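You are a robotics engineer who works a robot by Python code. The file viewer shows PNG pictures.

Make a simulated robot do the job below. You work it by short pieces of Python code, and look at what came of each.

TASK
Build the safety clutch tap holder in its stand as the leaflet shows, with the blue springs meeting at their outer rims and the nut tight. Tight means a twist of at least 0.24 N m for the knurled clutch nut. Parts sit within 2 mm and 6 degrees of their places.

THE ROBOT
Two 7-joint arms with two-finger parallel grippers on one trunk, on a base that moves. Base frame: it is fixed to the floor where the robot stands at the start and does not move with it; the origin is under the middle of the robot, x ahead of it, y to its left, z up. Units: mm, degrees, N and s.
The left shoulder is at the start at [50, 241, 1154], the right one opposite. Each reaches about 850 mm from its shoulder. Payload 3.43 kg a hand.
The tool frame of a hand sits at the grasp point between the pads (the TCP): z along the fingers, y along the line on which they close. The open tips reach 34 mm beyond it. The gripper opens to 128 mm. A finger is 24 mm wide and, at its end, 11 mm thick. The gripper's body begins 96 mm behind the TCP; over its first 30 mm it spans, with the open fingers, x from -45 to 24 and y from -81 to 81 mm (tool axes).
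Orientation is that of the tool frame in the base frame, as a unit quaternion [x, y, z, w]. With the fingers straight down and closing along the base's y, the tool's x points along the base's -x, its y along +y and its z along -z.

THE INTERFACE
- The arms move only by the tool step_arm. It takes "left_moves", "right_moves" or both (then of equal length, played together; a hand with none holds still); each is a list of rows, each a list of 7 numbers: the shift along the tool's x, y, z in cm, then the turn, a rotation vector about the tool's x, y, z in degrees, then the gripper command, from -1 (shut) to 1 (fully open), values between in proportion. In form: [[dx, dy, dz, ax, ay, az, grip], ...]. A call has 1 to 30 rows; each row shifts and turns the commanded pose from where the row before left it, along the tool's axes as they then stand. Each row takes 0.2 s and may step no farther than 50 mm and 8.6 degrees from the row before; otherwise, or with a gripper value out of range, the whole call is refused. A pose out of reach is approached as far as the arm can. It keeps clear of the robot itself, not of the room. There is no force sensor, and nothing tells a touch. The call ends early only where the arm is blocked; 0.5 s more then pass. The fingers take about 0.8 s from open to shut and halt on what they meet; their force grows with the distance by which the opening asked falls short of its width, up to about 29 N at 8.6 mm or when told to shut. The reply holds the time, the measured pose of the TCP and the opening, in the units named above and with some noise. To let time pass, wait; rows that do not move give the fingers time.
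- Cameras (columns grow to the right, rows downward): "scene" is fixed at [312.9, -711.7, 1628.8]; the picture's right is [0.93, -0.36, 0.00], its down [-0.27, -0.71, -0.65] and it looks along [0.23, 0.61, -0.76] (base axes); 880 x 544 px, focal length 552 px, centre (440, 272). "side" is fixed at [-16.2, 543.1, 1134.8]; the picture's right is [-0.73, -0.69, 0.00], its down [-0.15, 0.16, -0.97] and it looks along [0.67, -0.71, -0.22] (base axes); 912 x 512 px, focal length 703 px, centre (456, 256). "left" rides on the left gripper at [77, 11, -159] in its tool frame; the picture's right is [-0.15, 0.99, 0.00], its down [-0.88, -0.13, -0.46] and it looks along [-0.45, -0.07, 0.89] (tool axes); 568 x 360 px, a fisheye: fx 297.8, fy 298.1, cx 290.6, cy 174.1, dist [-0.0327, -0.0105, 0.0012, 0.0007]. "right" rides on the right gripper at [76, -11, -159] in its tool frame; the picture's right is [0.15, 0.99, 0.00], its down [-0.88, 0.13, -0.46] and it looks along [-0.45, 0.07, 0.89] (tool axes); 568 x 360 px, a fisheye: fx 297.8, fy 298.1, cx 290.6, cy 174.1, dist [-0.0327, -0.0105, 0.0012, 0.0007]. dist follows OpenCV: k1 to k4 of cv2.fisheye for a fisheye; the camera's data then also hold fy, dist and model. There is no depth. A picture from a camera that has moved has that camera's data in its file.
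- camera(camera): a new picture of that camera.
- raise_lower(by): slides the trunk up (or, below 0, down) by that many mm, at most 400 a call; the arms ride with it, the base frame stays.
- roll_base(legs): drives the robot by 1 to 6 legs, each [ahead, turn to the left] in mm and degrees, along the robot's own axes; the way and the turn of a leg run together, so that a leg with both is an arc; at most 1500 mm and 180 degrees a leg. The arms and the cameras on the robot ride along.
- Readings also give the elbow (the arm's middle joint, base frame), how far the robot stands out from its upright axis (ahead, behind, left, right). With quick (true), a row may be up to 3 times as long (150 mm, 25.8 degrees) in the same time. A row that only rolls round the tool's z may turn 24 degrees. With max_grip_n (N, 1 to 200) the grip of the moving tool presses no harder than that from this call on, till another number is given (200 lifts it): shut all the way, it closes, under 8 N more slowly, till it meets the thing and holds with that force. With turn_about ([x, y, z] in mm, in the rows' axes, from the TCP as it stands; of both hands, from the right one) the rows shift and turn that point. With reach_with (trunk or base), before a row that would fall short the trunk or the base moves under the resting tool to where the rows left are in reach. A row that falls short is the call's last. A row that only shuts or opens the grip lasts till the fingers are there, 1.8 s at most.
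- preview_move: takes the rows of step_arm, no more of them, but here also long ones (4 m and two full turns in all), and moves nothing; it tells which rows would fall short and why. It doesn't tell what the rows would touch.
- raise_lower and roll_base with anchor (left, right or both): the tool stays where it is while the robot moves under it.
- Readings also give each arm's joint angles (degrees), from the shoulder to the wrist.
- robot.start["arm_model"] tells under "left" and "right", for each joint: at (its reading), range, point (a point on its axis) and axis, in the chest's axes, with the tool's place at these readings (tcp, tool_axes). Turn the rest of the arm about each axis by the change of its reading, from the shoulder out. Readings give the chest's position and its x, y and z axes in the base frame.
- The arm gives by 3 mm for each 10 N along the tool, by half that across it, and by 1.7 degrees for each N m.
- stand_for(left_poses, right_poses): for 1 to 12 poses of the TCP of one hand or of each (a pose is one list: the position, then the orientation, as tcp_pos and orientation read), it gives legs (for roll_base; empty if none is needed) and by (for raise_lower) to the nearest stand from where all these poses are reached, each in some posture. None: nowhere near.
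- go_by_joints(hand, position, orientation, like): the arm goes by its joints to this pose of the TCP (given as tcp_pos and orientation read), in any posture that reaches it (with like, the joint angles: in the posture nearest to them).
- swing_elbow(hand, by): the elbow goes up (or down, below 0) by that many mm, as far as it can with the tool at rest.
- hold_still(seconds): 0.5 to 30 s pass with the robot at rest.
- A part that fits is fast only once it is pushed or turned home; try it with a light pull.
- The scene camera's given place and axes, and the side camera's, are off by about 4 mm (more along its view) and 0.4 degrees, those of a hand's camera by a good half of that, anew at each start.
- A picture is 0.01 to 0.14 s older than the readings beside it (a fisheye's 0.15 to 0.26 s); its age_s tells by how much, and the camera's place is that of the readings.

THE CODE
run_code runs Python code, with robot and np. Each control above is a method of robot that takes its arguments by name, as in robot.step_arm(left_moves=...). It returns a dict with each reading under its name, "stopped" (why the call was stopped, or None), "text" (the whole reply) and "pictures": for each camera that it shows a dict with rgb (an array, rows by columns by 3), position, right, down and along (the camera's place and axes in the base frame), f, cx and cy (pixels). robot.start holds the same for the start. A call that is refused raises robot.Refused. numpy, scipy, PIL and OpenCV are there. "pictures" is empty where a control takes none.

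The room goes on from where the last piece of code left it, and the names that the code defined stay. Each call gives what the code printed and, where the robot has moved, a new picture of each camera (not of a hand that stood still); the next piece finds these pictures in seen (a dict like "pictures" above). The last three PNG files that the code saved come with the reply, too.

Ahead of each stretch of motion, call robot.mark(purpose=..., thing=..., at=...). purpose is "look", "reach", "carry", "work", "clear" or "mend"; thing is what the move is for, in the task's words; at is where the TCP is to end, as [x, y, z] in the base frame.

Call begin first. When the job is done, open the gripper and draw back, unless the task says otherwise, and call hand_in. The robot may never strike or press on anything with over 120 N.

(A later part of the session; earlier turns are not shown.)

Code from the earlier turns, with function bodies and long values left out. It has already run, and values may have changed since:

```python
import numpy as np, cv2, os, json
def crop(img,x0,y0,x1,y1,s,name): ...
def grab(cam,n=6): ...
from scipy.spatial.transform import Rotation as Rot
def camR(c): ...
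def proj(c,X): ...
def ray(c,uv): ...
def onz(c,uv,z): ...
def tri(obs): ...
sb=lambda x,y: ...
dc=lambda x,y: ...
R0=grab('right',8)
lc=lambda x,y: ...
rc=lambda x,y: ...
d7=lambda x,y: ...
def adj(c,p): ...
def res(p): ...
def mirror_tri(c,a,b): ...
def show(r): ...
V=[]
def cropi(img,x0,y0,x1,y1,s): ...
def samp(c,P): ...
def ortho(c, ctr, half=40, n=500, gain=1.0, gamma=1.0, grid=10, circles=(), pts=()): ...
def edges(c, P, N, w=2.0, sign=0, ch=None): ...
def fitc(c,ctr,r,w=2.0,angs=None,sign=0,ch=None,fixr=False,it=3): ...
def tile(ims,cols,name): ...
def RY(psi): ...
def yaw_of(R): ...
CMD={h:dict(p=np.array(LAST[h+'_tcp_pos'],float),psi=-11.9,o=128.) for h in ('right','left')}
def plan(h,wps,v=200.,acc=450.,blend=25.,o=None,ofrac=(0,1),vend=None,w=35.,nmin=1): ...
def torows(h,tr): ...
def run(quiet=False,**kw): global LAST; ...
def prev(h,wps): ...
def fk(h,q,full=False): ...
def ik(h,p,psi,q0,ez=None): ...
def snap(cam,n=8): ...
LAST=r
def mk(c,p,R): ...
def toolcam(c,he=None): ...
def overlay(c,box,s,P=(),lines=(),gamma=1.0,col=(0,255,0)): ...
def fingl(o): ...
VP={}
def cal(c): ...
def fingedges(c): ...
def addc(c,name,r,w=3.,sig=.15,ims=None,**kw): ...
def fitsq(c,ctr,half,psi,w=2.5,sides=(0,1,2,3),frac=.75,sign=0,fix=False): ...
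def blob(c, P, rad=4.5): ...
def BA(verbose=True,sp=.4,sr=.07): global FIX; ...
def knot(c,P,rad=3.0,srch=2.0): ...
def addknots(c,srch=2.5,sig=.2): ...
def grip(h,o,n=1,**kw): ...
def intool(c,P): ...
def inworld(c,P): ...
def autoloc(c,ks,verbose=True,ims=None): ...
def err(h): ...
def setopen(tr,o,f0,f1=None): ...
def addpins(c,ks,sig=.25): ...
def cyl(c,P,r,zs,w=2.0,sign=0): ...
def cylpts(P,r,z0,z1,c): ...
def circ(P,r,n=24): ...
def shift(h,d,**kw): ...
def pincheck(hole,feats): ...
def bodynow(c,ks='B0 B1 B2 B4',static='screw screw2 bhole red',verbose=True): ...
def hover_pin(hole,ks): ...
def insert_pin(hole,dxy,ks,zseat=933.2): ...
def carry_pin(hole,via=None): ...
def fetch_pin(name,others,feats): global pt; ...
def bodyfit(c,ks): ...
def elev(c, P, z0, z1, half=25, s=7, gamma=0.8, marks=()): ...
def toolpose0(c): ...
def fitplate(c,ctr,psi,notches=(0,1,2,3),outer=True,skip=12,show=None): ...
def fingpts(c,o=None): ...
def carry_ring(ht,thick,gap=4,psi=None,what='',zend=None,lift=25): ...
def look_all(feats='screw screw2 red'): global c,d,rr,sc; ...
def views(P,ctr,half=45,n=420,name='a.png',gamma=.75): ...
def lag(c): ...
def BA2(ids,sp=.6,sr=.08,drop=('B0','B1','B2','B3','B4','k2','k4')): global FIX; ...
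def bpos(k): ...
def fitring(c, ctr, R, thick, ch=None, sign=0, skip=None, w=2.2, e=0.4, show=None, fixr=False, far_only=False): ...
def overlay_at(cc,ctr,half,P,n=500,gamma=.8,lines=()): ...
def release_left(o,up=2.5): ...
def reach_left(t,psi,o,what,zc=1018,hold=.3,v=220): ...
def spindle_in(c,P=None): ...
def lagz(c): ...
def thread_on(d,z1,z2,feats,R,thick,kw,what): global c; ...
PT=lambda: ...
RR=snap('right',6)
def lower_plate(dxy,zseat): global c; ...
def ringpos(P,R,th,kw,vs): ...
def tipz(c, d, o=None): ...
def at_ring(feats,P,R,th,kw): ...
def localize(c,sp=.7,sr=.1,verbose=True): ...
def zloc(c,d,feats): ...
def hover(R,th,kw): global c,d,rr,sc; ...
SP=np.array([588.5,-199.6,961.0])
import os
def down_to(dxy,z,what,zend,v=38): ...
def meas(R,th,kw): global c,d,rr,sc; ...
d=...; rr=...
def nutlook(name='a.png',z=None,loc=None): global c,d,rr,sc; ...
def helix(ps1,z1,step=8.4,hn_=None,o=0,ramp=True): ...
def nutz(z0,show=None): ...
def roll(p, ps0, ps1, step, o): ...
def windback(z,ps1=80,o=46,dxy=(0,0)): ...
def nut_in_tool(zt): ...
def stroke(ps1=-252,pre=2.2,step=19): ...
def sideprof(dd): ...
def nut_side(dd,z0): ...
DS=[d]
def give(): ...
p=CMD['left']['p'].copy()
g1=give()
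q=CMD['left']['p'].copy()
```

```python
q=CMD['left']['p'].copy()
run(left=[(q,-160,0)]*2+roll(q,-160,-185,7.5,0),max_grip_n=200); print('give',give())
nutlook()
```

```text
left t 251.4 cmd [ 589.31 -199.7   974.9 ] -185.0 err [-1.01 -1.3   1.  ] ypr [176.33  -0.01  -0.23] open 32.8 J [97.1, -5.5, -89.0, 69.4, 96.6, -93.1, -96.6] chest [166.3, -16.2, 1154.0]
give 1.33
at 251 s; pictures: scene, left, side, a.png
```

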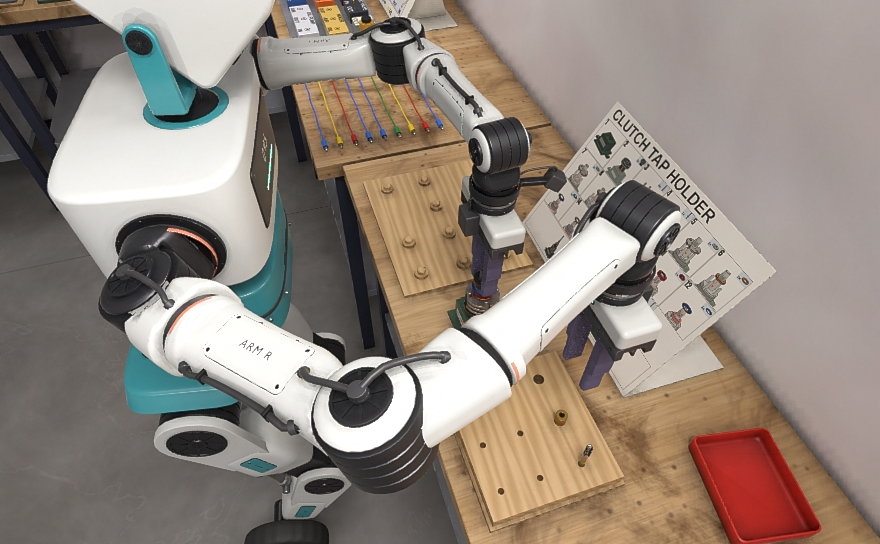

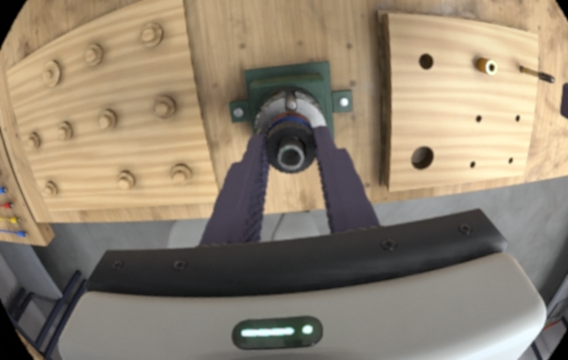

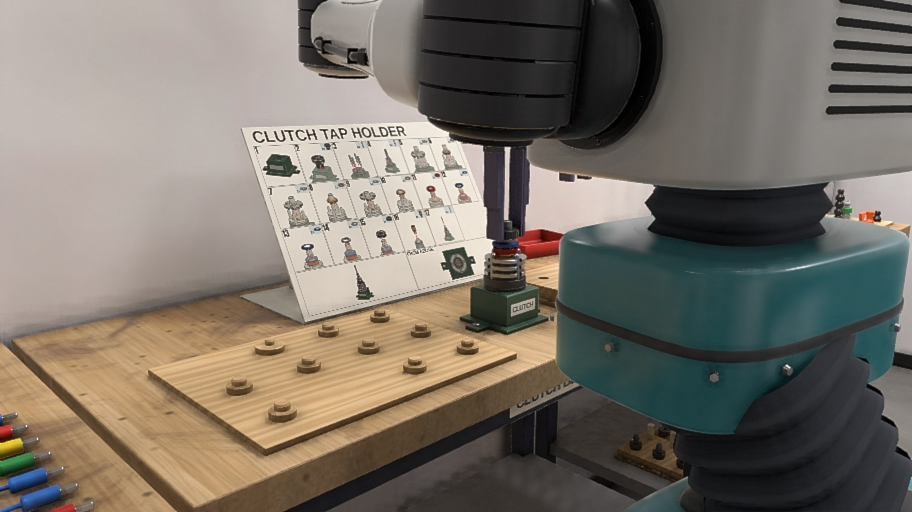

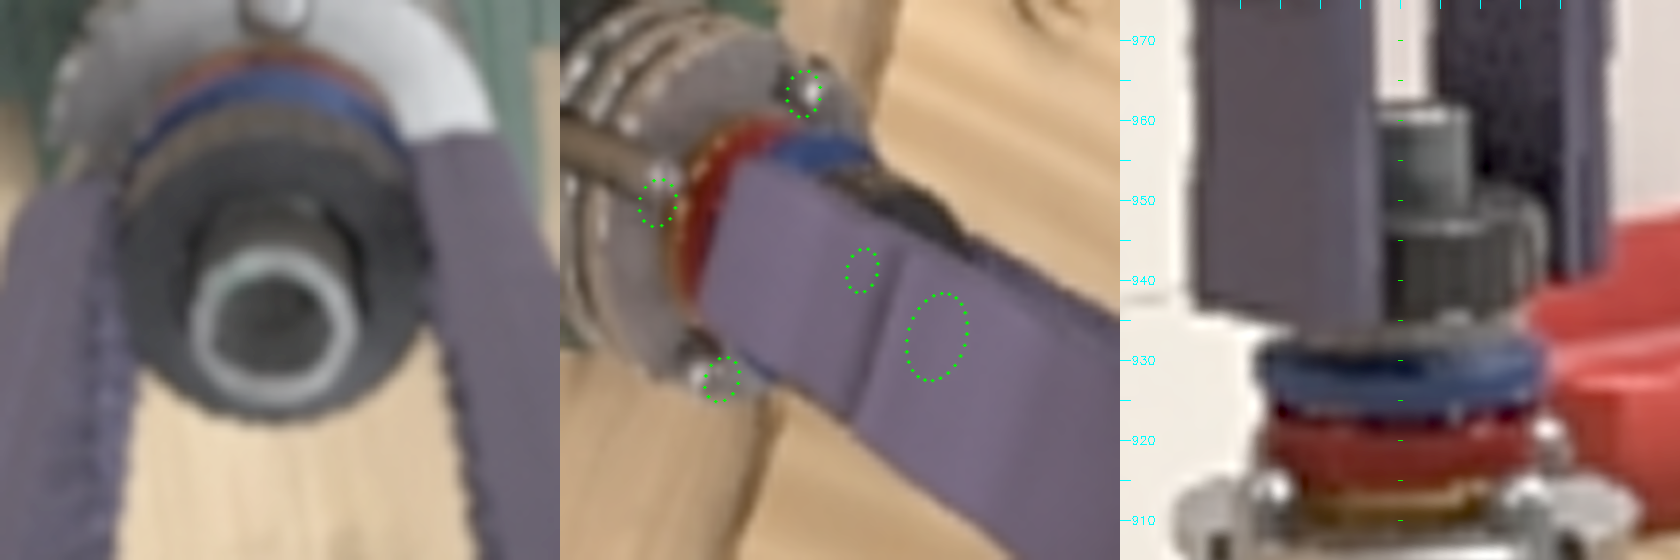

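```python
c=snap('left',10); d=snap('side',12); sc=snap('scene',12); rr=snap('right',12); VP[rr['id']]=VP[RR['id']]; autoloc(rr,'screw shole ph2 ph4',True)
VP[c['id']]=toolpose0(c); autoloc(c,'screw screw2 shole bhole red brC plateC')
def notchlines(z,psi=-2.2,ctr=(588.45,-199.9)):
    L=[]
    for k in range(4):
        a=np.radians(psi+90*k); n=np.array([np.cos(a),np.sin(a),0]); t=np.array([-n[1],n[0],0]); C=np.array([*ctr,z])
        L+=[(C+28.7*n+4.3*t,C+18.2*n+4.3*t),(C+28.7*n-4.3*t,C+18.2*n-4.3*t)]
    return L
ims=[overlay_at(cal(v),[588.45,-199.9,908],38,PT(),lines=notchlines(912),n=750,gamma=.7) for v in (c,rr,sc,d)]
tile(ims,2,'b.png')
```

```text
loc right 190 true [ 624.49 -421.97 1031.2 ] true-cmd [-1.01  0.03  1.2 ] ypr [-2.42 -0.07 -0.17] n 8 max 0.34
loc left 189 true [ 588.   -200.17  974.88] true-cmd [-1.31 -0.47 -0.02] ypr [176.57   0.01  -0.21] n 7 max 3.36
at 251 s; pictures: b.png
```

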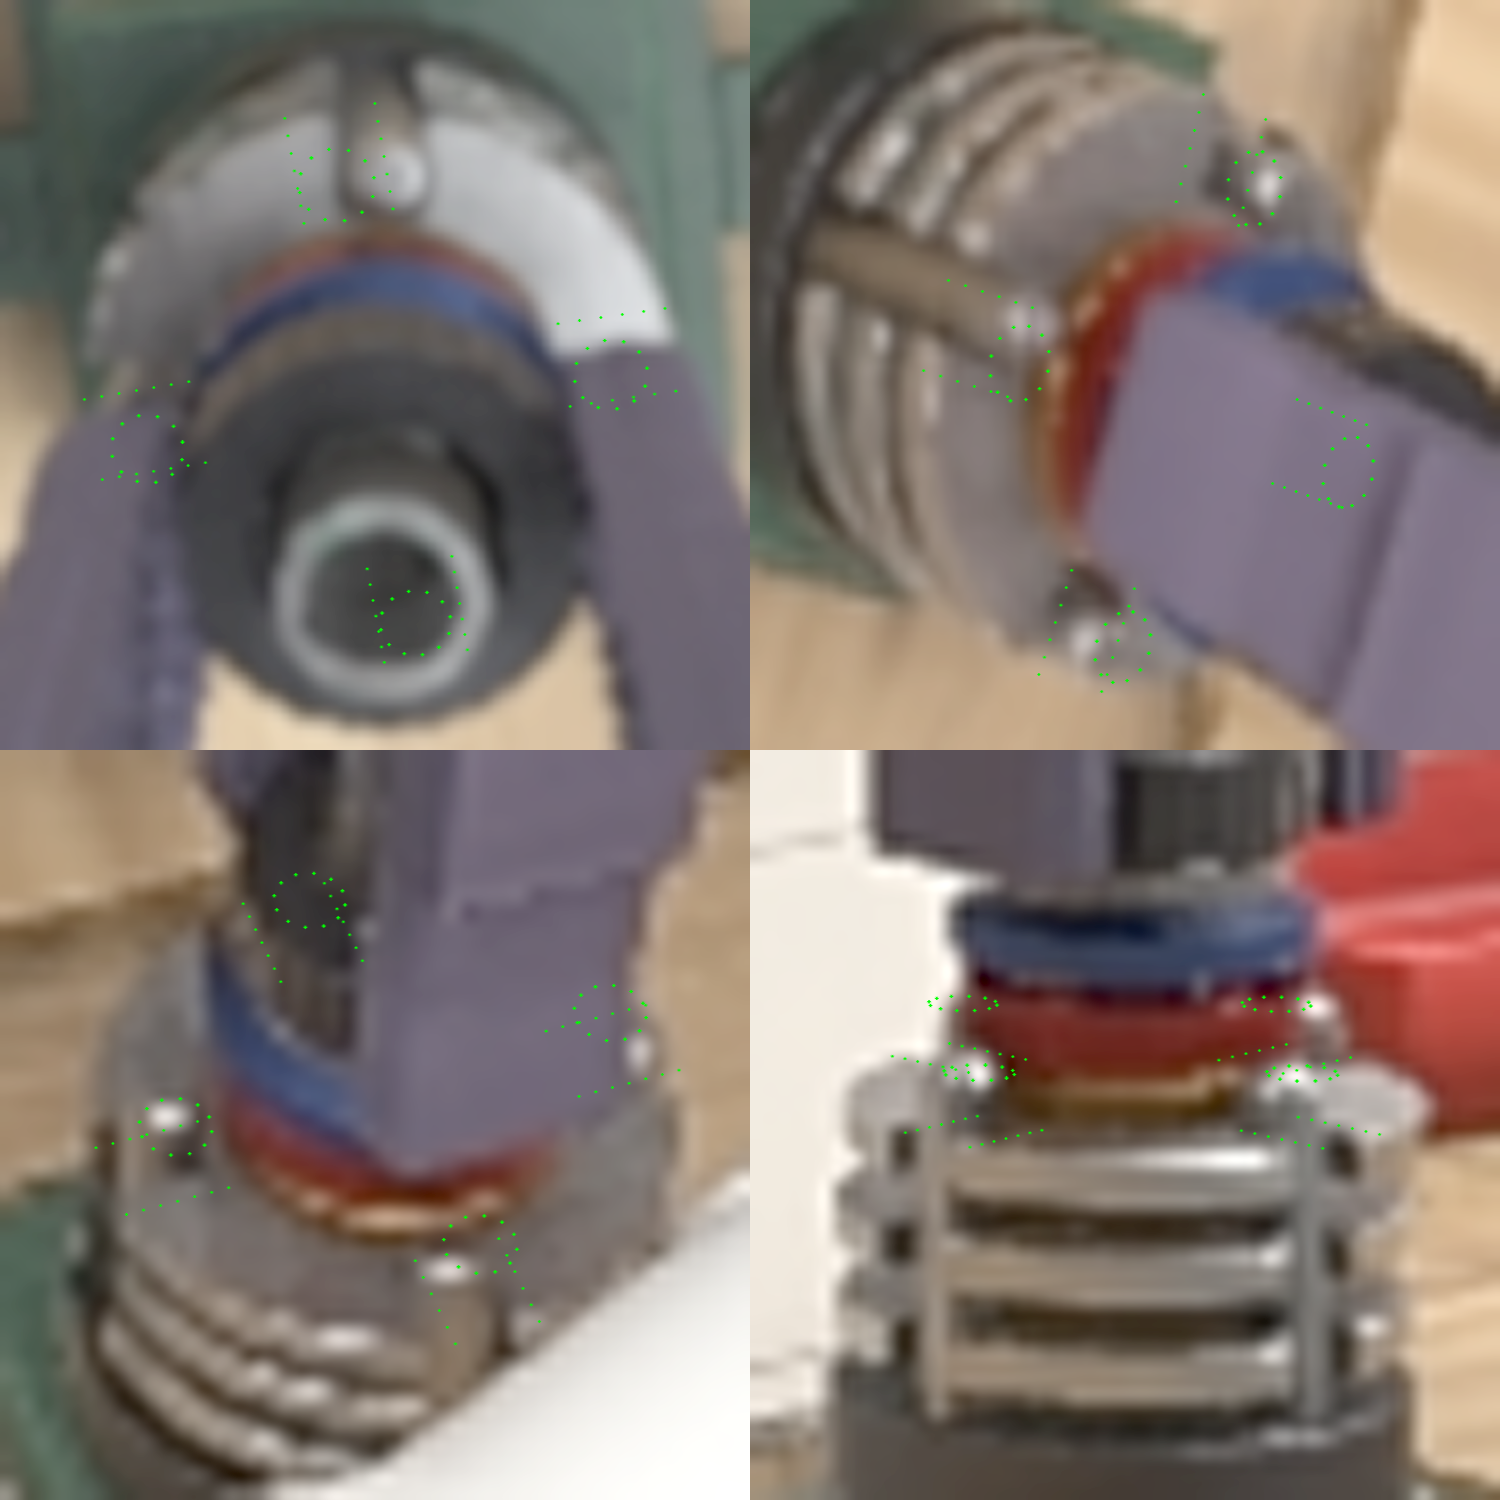

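```python
print(sorted(os.listdir('pics'))[-12:], len(os.listdir('pics')))
rs=[v for v in V if v['cam']=='right' and v['t']>195]; print([(v['id'],round(v['t'])) for v in rs])
R0=rs[0]
def unwrap(cc,z0,z1,a0,a1,r=29,ctr=(588.45,-199.9),s=14):
    an=np.radians(np.arange(a0,a1,np.degrees(1/s/r))); z=np.arange(z1,z0,-1/s)
    G=np.stack([ctr[0]+r*np.cos(an)[None]+0*z[:,None],ctr[1]+r*np.sin(an)[None]+0*z[:,None],z[:,None]+0*an[None]],-1); uv=proj(cc,G).astype(np.float32)
    im=cv2.remap(cc['rgb'],uv[...,0],uv[...,1],cv2.INTER_CUBIC); im=(255*(im/255.)**.7).astype(np.uint8).copy()
    for x in np.arange(np.ceil(a0/5)*5,a1,5):
        j=int(np.radians(x-a0)*r*s); cv2.line(im,(j,0),(j,8),(0,255,255),1)
        if x%10==0: cv2.putText(im,'%d'%x,(j-10,22),0,.4,(0,255,255),1)
    for k in range(5):
        for sg in (-1,1):
            x=-2.2+90*k+sg*8.5
            if a0<x<a1:
                j=int(np.radians(x-a0)*r*s)
                for y in range(26,im.shape[0],8): cv2.circle(im,(j,y),1,(0,255,0),-1)
    return im
ims=[unwrap(cal(v),880,916,225,325) for v in (R0,rr)]+[unwrap(cal(v),880,916,80,180) for v in (DS[0],d)]
tile(ims,2,'b.png')
```

```text
['994_scene.json', '994_scene.png', '994_side.json', '994_side.png', '996_left.json', '996_left.png', '997_left.json', '997_left.png', '998_left.json', '998_left.png', '999_left.json', '999_left.png'] 4124
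Traceback (most recent call last):
  File "code126", line 3, in <module>
    rs=[v for v in V if v['cam']=='right' and v['t']>195]; print([(v['id'],round(v['t'])) for v in rs])
                                              ~^^^^^
KeyError: 't'
at 251 s; pictures: none, as the robot has not moved
```

```python
rs=[v for v in V if v['cam']=='right' and v.get('t',0)>195]; print([(v['id'],round(v['t'])) for v in rs])
R0=rs[0]
def unwrap(cc,z0,z1,a0,a1,r=29,ctr=(588.45,-199.9),s=14):
    an=np.radians(np.arange(a0,a1,np.degrees(1/s/r))); z=np.arange(z1,z0,-1/s)
    G=np.stack([ctr[0]+r*np.cos(an)[None]+0*z[:,None],ctr[1]+r*np.sin(an)[None]+0*z[:,None],z[:,None]+0*an[None]],-1); uv=proj(cc,G).astype(np.float32)
    im=cv2.remap(cc['rgb'],uv[...,0],uv[...,1],cv2.INTER_CUBIC); im=(255*(im/255.)**.7).astype(np.uint8).copy()
    for x in np.arange(np.ceil(a0/5)*5,a1,5):
        j=int(np.radians(x-a0)*r*s); cv2.line(im,(j,0),(j,8),(0,255,255),1)
        if x%10==0: cv2.putText(im,'%d'%x,(j-10,22),0,.4,(0,255,255),1)
    for k in range(5):
        for sg in (-1,1):
            x=-2.2+90*k+sg*8.5
            if a0<x<a1:
                j=int(np.radians(x-a0)*r*s)
                for y in range(26,im.shape[0],8): cv2.circle(im,(j,y),1,(0,255,0),-1)
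    return im
ims=[unwrap(cal(v),880,916,225,325) for v in (R0,rr)]+[unwrap(cal(v),880,916,80,180) for v in (DS[0],d)]
tile(ims,2,'b.png')
```

```text
[(163, 199), (166, 203), (168, 204), (170, 209), (172, 213), (174, 217), (176, 222), (178, 226), (180, 235), (182, 244), (184, 248), (186, 250), (188, 251), (190, 251)]
at 251 s; pictures: b.png
```

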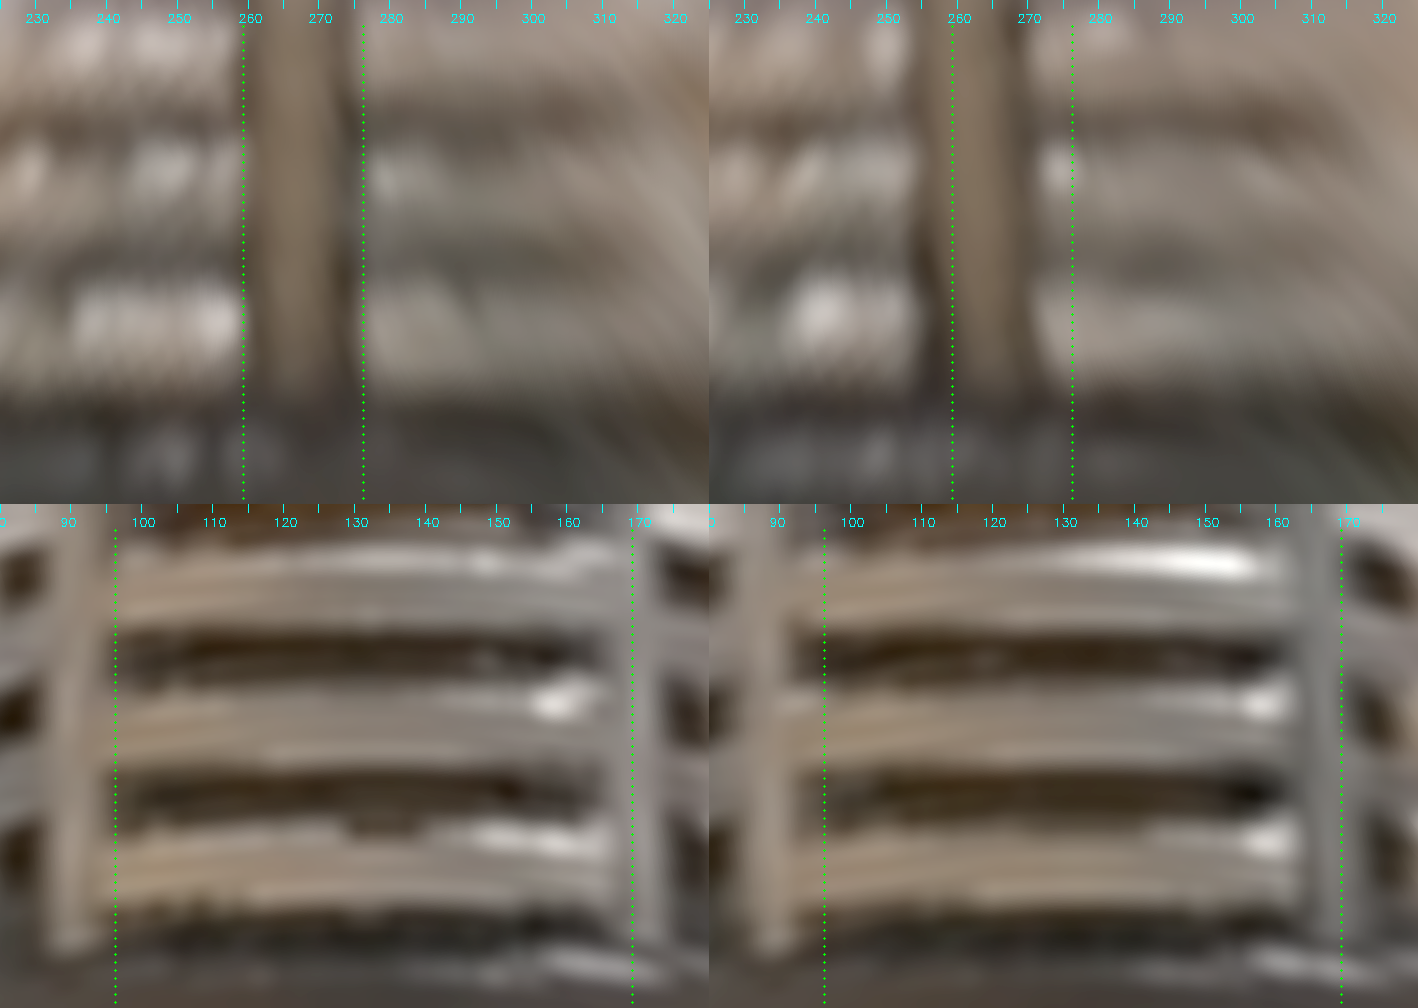

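```python
robot.mark(purpose='work',thing='knurled clutch nut (centre the clamped plates on their pins)',at=[589,-200,976])
q=CMD['left']['p'].copy()+[0,0,1]
run(left=[(q,-183.7,0),(q,-183.7,0),(q,-182,0),(q,-180.4,0),(q,-179,0)],max_grip_n=11); print('give',give())
r1=rr; d1=d
c=snap('left',8); d=snap('side',12); sc=snap('scene',8); rr=snap('right',12); VP[rr['id']]=VP[RR['id']]; autoloc(rr,'screw shole ph2 ph4',False)
ims=[unwrap(cal(v),880,916,225,325) for v in (r1,rr)]+[unwrap(cal(v),880,916,80,180) for v in (d1,d)]
tile(ims,2,'b.png')
```

```text
left t 253.5 cmd [ 589.31 -199.7   975.9 ] -179.0 err [-1.41 -0.4  -1.6 ] ypr [-178.97    0.     -0.23] open 33.2 J [97.9, -5.5, -89.9, 69.5, 97.6, -92.3, -92.0] chest [166.9, -16.8, 1154.1]
give 0.03
at 253 s; pictures: scene, left, side, b.png
```

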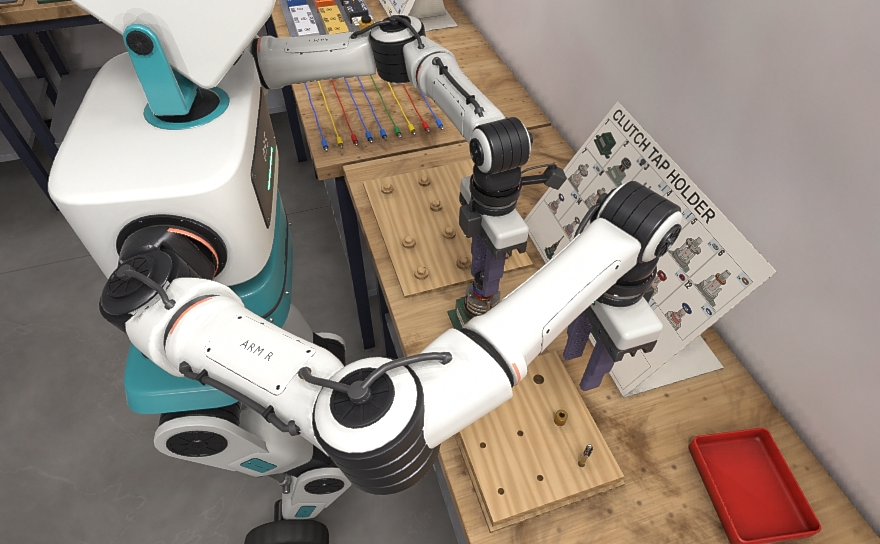

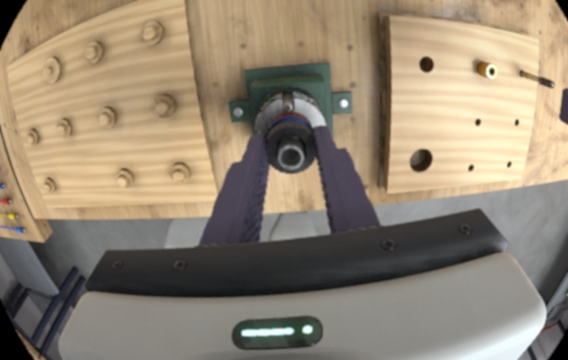

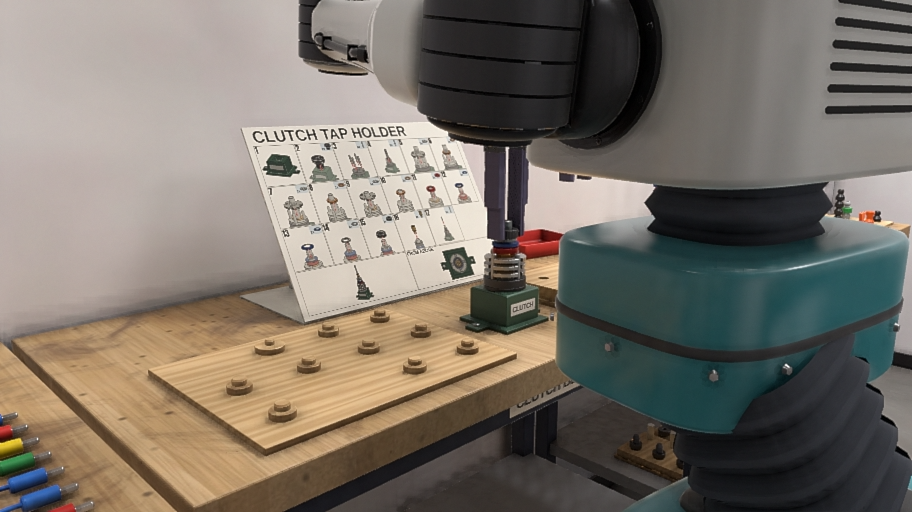

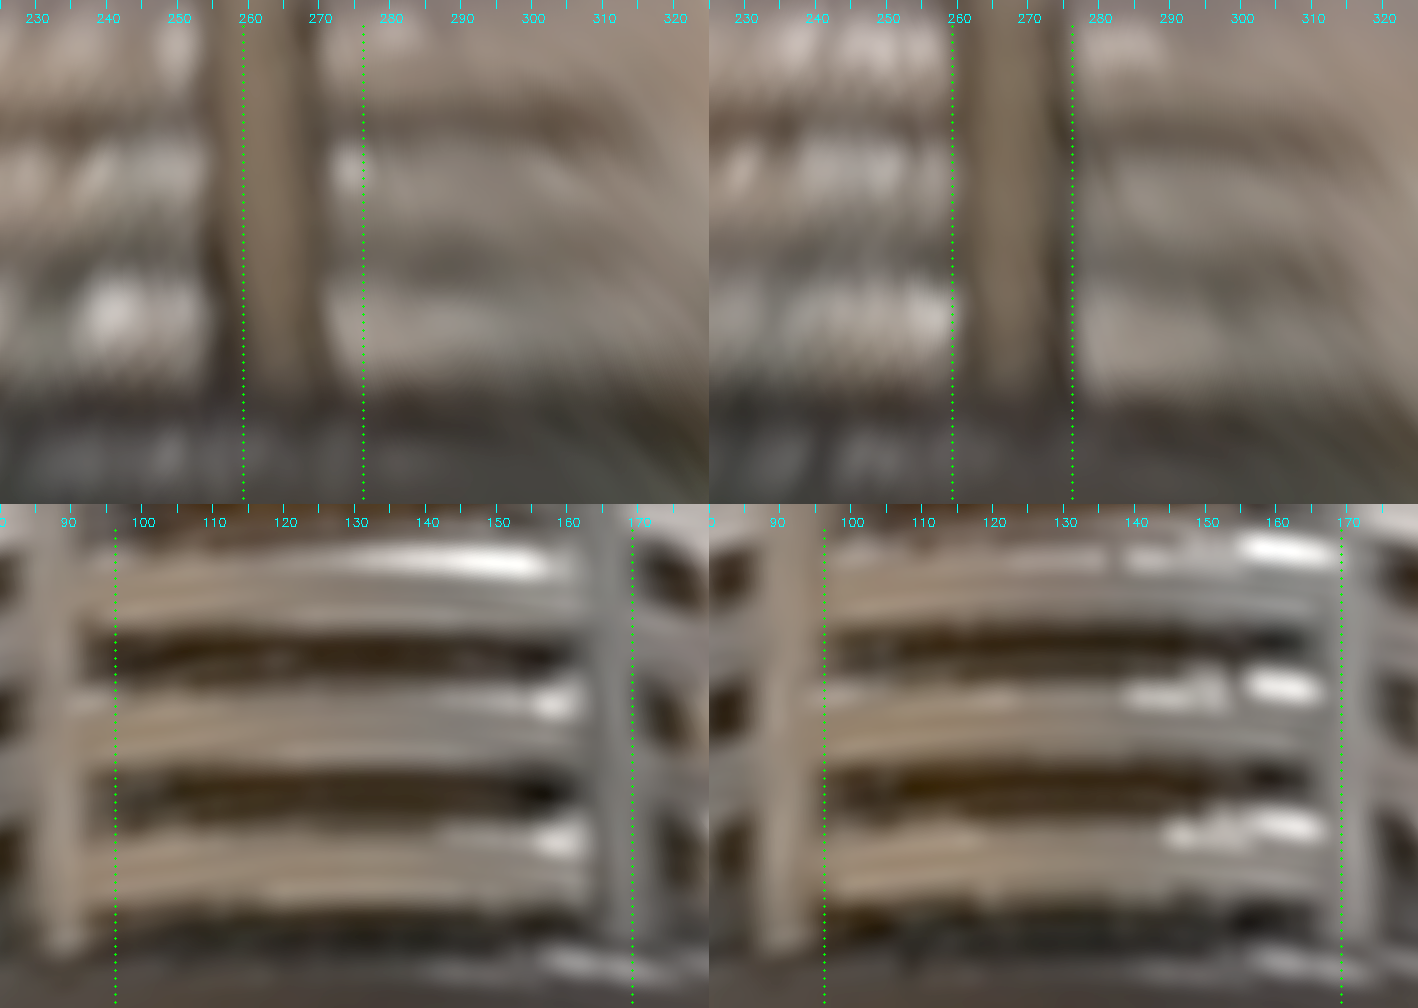

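```python
VP[c['id']]=toolpose0(c); autoloc(c,'screw screw2 shole bhole ph1 ph2 ph3 ph4')
sc=snap('scene',14)
Pc=np.array([625.4,-422.1,864.3]); Pt=np.array([622.4,-491.7,904.4])
ims=[elev(cal(v),Pc,835,880,half=20,s=12) for v in (c,sc)]+[cv2.resize(overlay_at(cal(rr),Pc,20,circ(Pc,8,24)),(480,540))]
tile(ims,3,'a.png')
ims=[elev(cal(v),Pt,835,915,half=15,s=12) for v in (c,sc,rr)]
tile(ims,3,'b.png')
```

```text
loc left 191 true [ 588.14 -200.14  973.32] true-cmd [-1.17 -0.44 -2.58] ypr [-178.97   -0.06   -0.18] n 13 max 0.49
at 253 s; pictures: a.png, b.png
```

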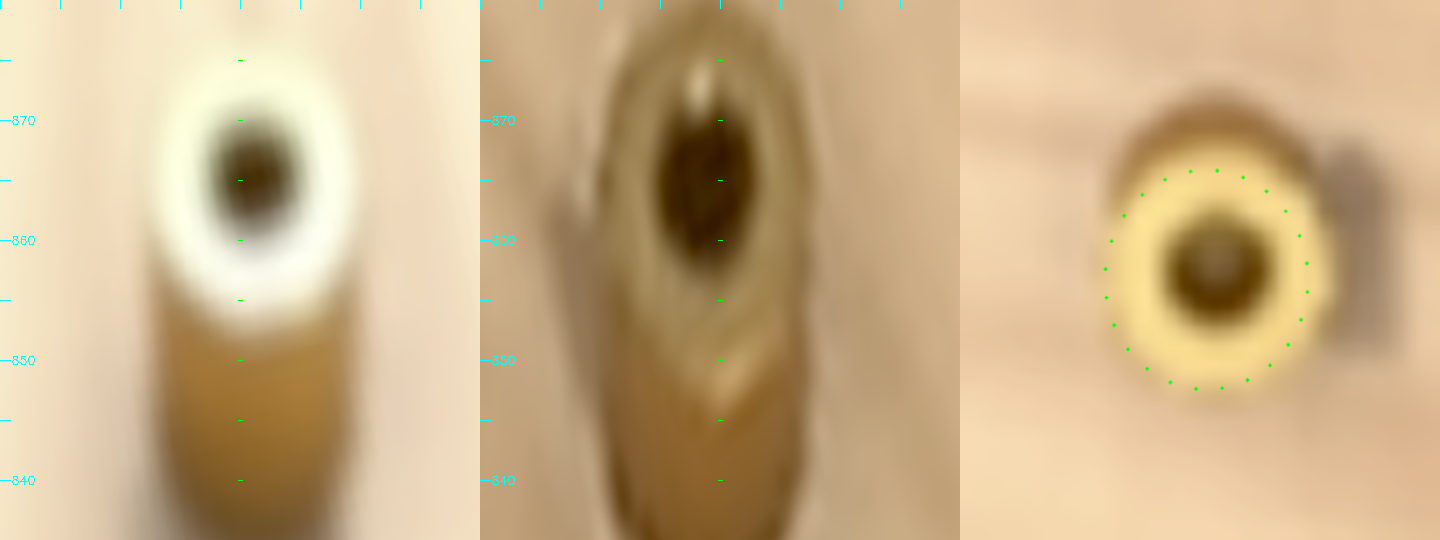

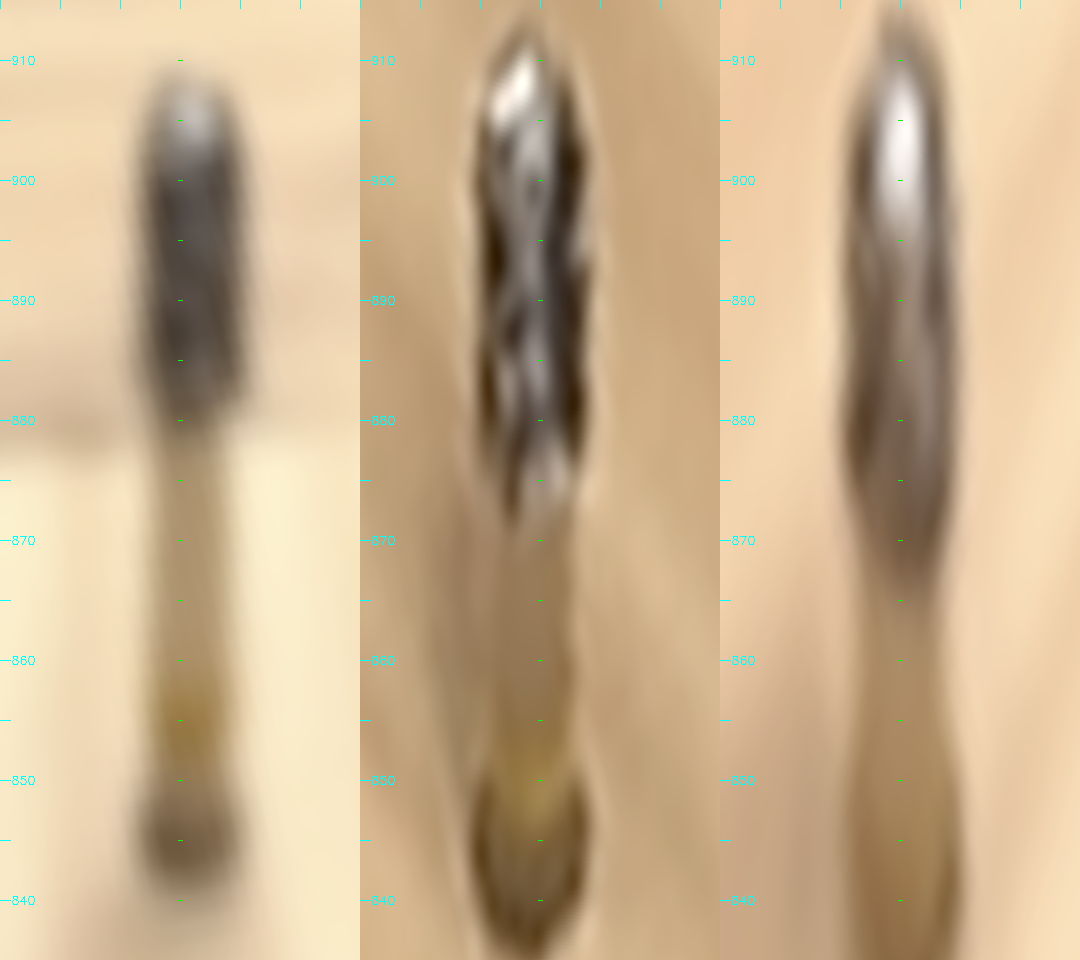

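```python
robot.mark(purpose='clear',thing='knurled clutch nut',at=[600,10,1050])
p=CMD['left']['p'].copy()
tr=plan('left',[[p[0],p[1],1030],[600,10,1050]],blend=25,v=220)
run(left=[(p,-179,52)]*3+[(q,ps,52) for q,ps,o in tr])
c=snap('left',8); d=snap('side',10); sc=snap('scene',8); rr=snap('right',10); VP[rr['id']]=VP[RR['id']]; autoloc(rr,'screw shole ph2 ph4',False)
VP[c['id']]=toolpose0(c); autoloc(c,'screw2 red brC plateC washer blueNear')
ims=[overlay_at(cal(v),[588.45,-199.9,925],45,PT()+circ(SP,6.1),lines=notchlines(912),n=750,gamma=.7) for v in (c,rr,sc,d)]
tile(ims,2,'b.png')
tile([elev(cal(d),SP,875,965,half=35,s=10)],1,'a.png')
for z in (863.5,864.5,865.5):
    print(z,[fitc(cal(v),[624.8,-421.4,z],4.2,2,sign=1)[0][:2].round(1).tolist() for v in (rr,sc,V[191])])
print('spindle',[fitc(cal(v),SP,6.1,2,sign=1,fixr=True)[0].round(2) for v in (rr,sc,c)])
```

```text
left t 257.4 cmd [ 600.   10. 1050.] -179.0 err [-3.5  0.6 -1.6] ypr [-178.97   -0.12    0.11] open 51.9 J [103.4, 32.9, -82.7, 104.1, 104.8, -101.1, -93.6] chest [166.4, -17.6, 1155.4]
loc left 193 true [ 597.34   11.07 1048.01] true-cmd [-2.66  1.07 -1.99] ypr [-179.07   -0.06    0.03] n 11 max 0.39
863.5 [[624.8, -421.3], [625.1, -420.8], [623.9, -423.2]]
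864.5 [[624.5, -421.3], [624.7, -421.2], [624.1, -422.4]]
865.5 [[624.3, -421.3], [624.3, -421.5], [624.2, -421.6]]
spindle [array([ 588.74, -199.27,  961.  ]), array([ 589.04, -200.34,  961.  ]), array([ 587.39, -201.83,  961.  ])]
at 257 s; pictures: scene, left, side, b.png, a.png
```

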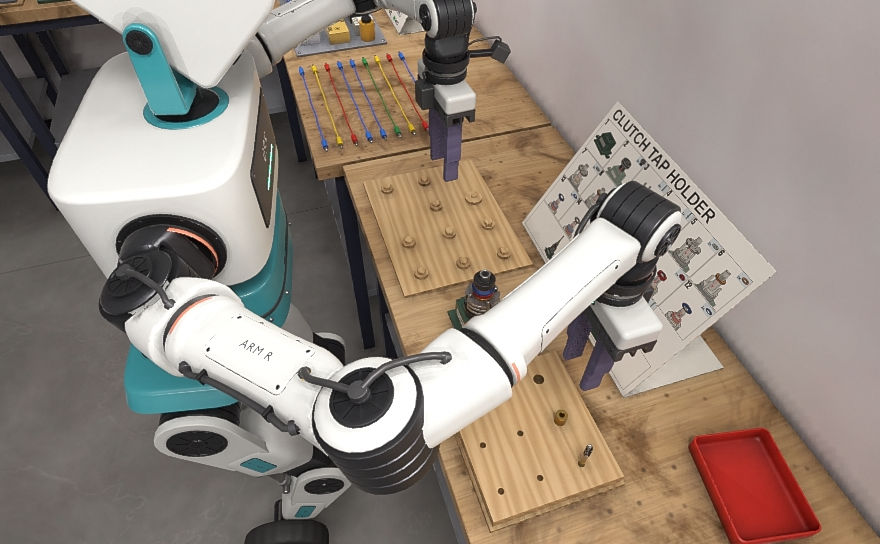

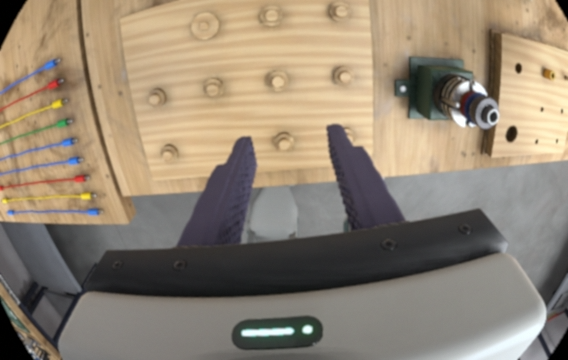

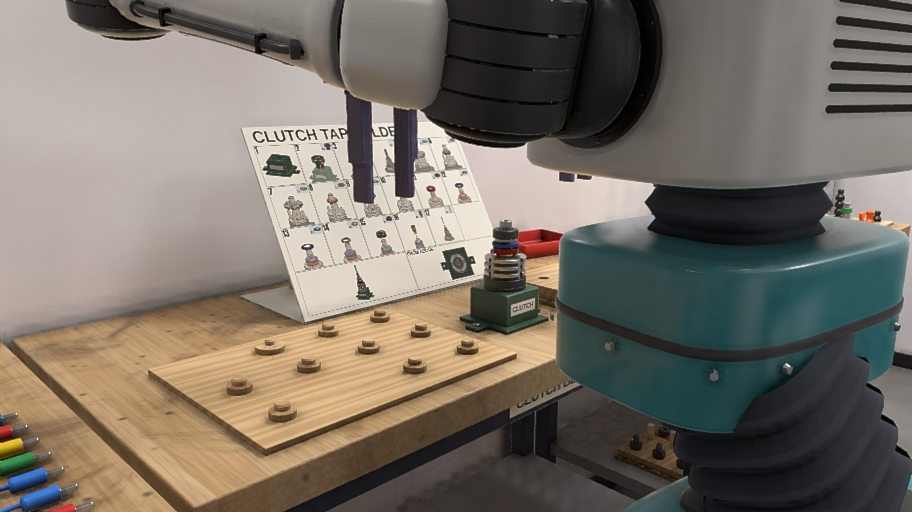

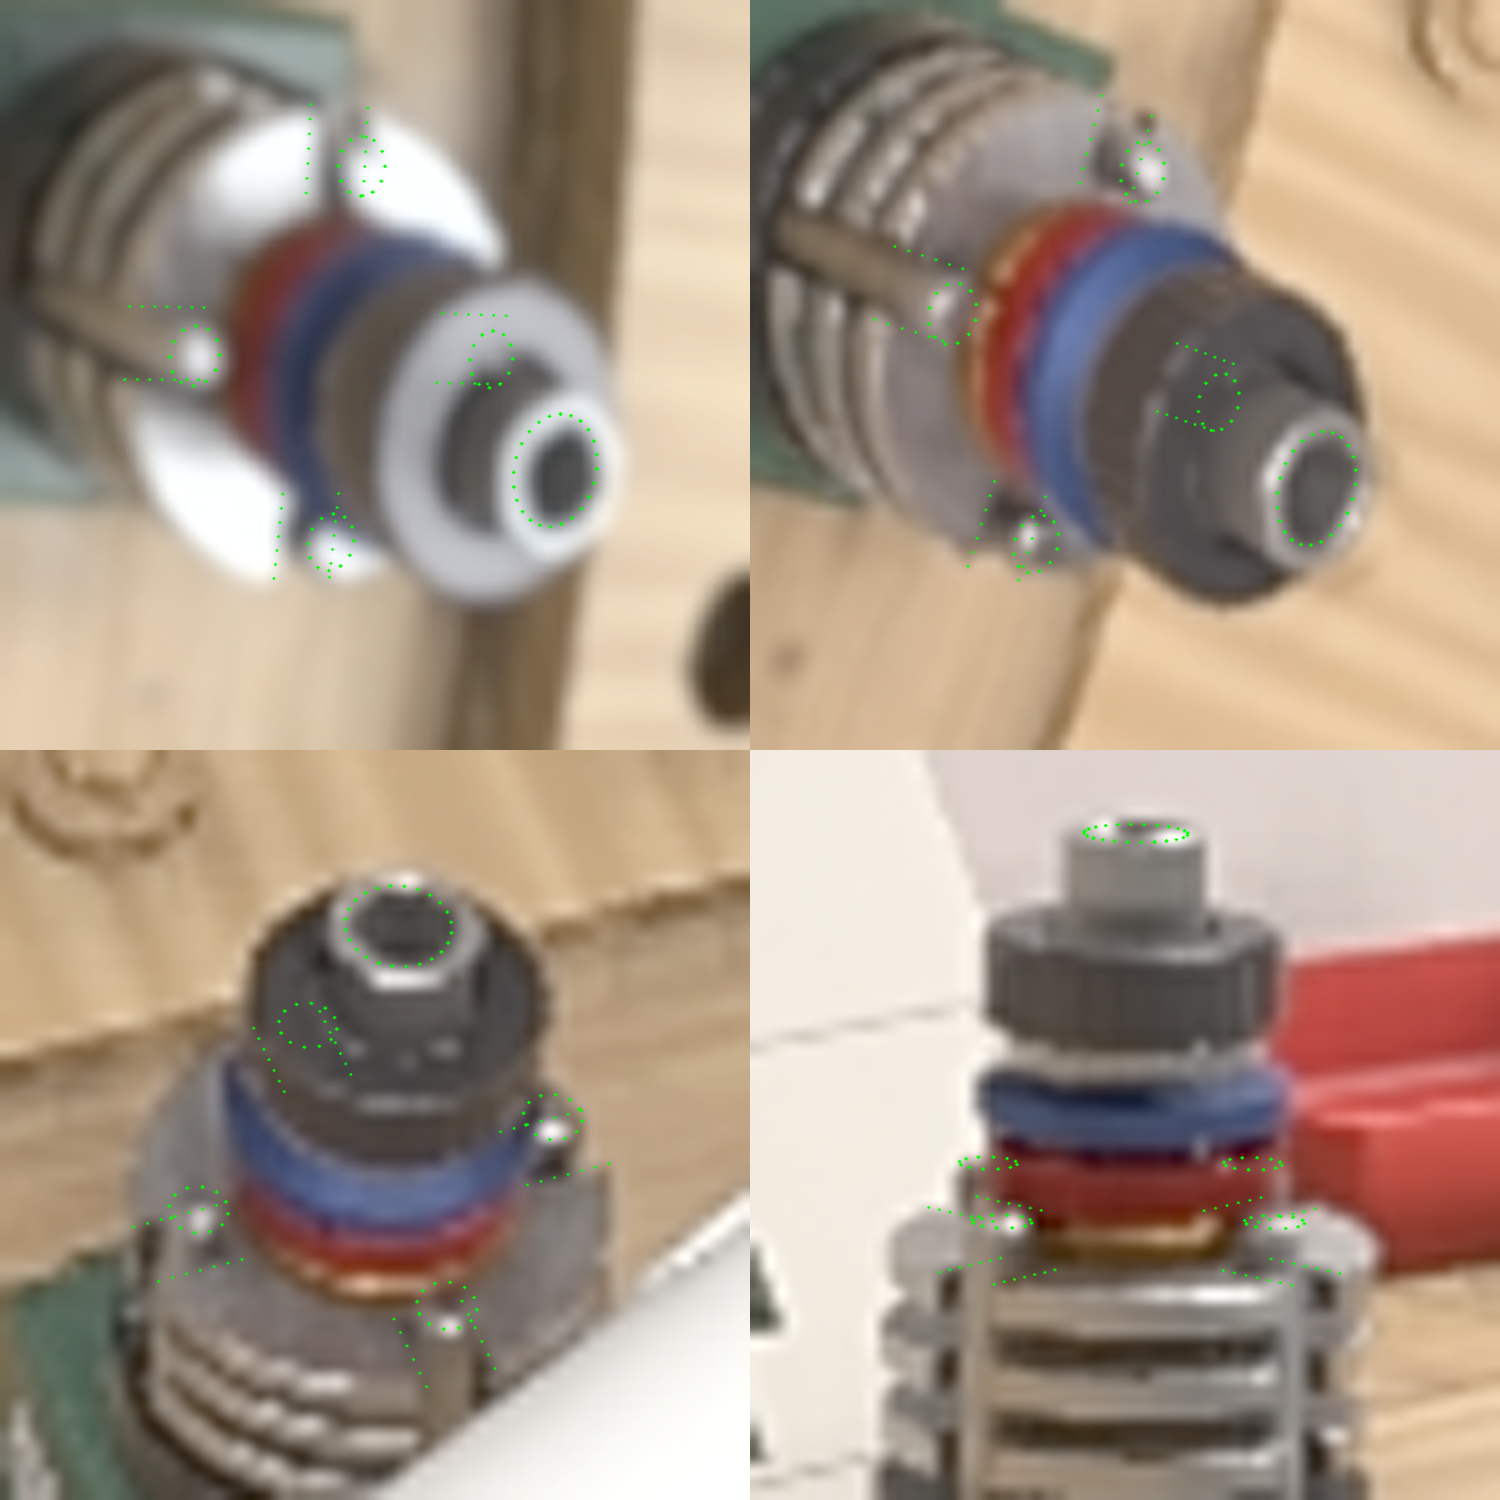

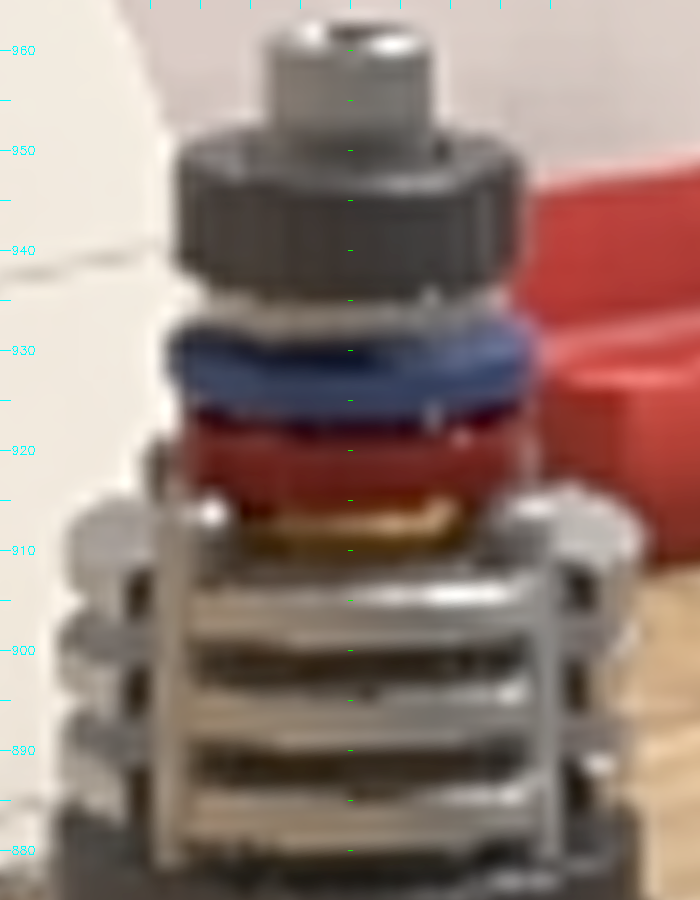

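```python
Pc=np.array([624.3,-421.4,865.4])
robot.mark(purpose='reach',thing='brass collet',at=[625,-421,884])
run(right=plan('right',[[625.0,-421.3,884.5]],v=200,vend=(40,10)))
a=snap('right',8); sc=snap('scene',5)
VP[a['id']]=toolpose0(a); autoloc(a,'shole bhole ph1 ph2 ph3 ph4')
g=fitc(cal(a),Pc,4.2,2,sign=1); print('collet',g[:3],intool(a,g[0]))
tile([overlay_at(cal(v),Pc,35,circ(g[0],4.2,16)+circ(g[0],8.75,24),lines=fingpts(a),n=600) for v in (a,sc)],2,'a.png')
```

```text
right t 259.3 cmd [ 625.  -421.3  884.5] -2.6 err [-0.2 -0.5  0.9] ypr [-2.41 -0.   -0.11] open 36.6 J [94.9, 46.7, -103.1, 82.4, -85.5, 81.1, -154.6] chest [167.3, -15.9, 1152.0]
loc right 195 true [ 624.36 -421.72  884.09] true-cmd [-0.64 -0.42 -0.41] ypr [-2.38  0.04 -0.15] n 10 max 1.34
collet (array([ 624.48, -421.4 ,  865.4 ]), np.float64(4.270937686100498), np.float64(0.1443756729328241)) [-0.12  0.37 18.69]
at 259 s; pictures: scene, right, side, a.png
```

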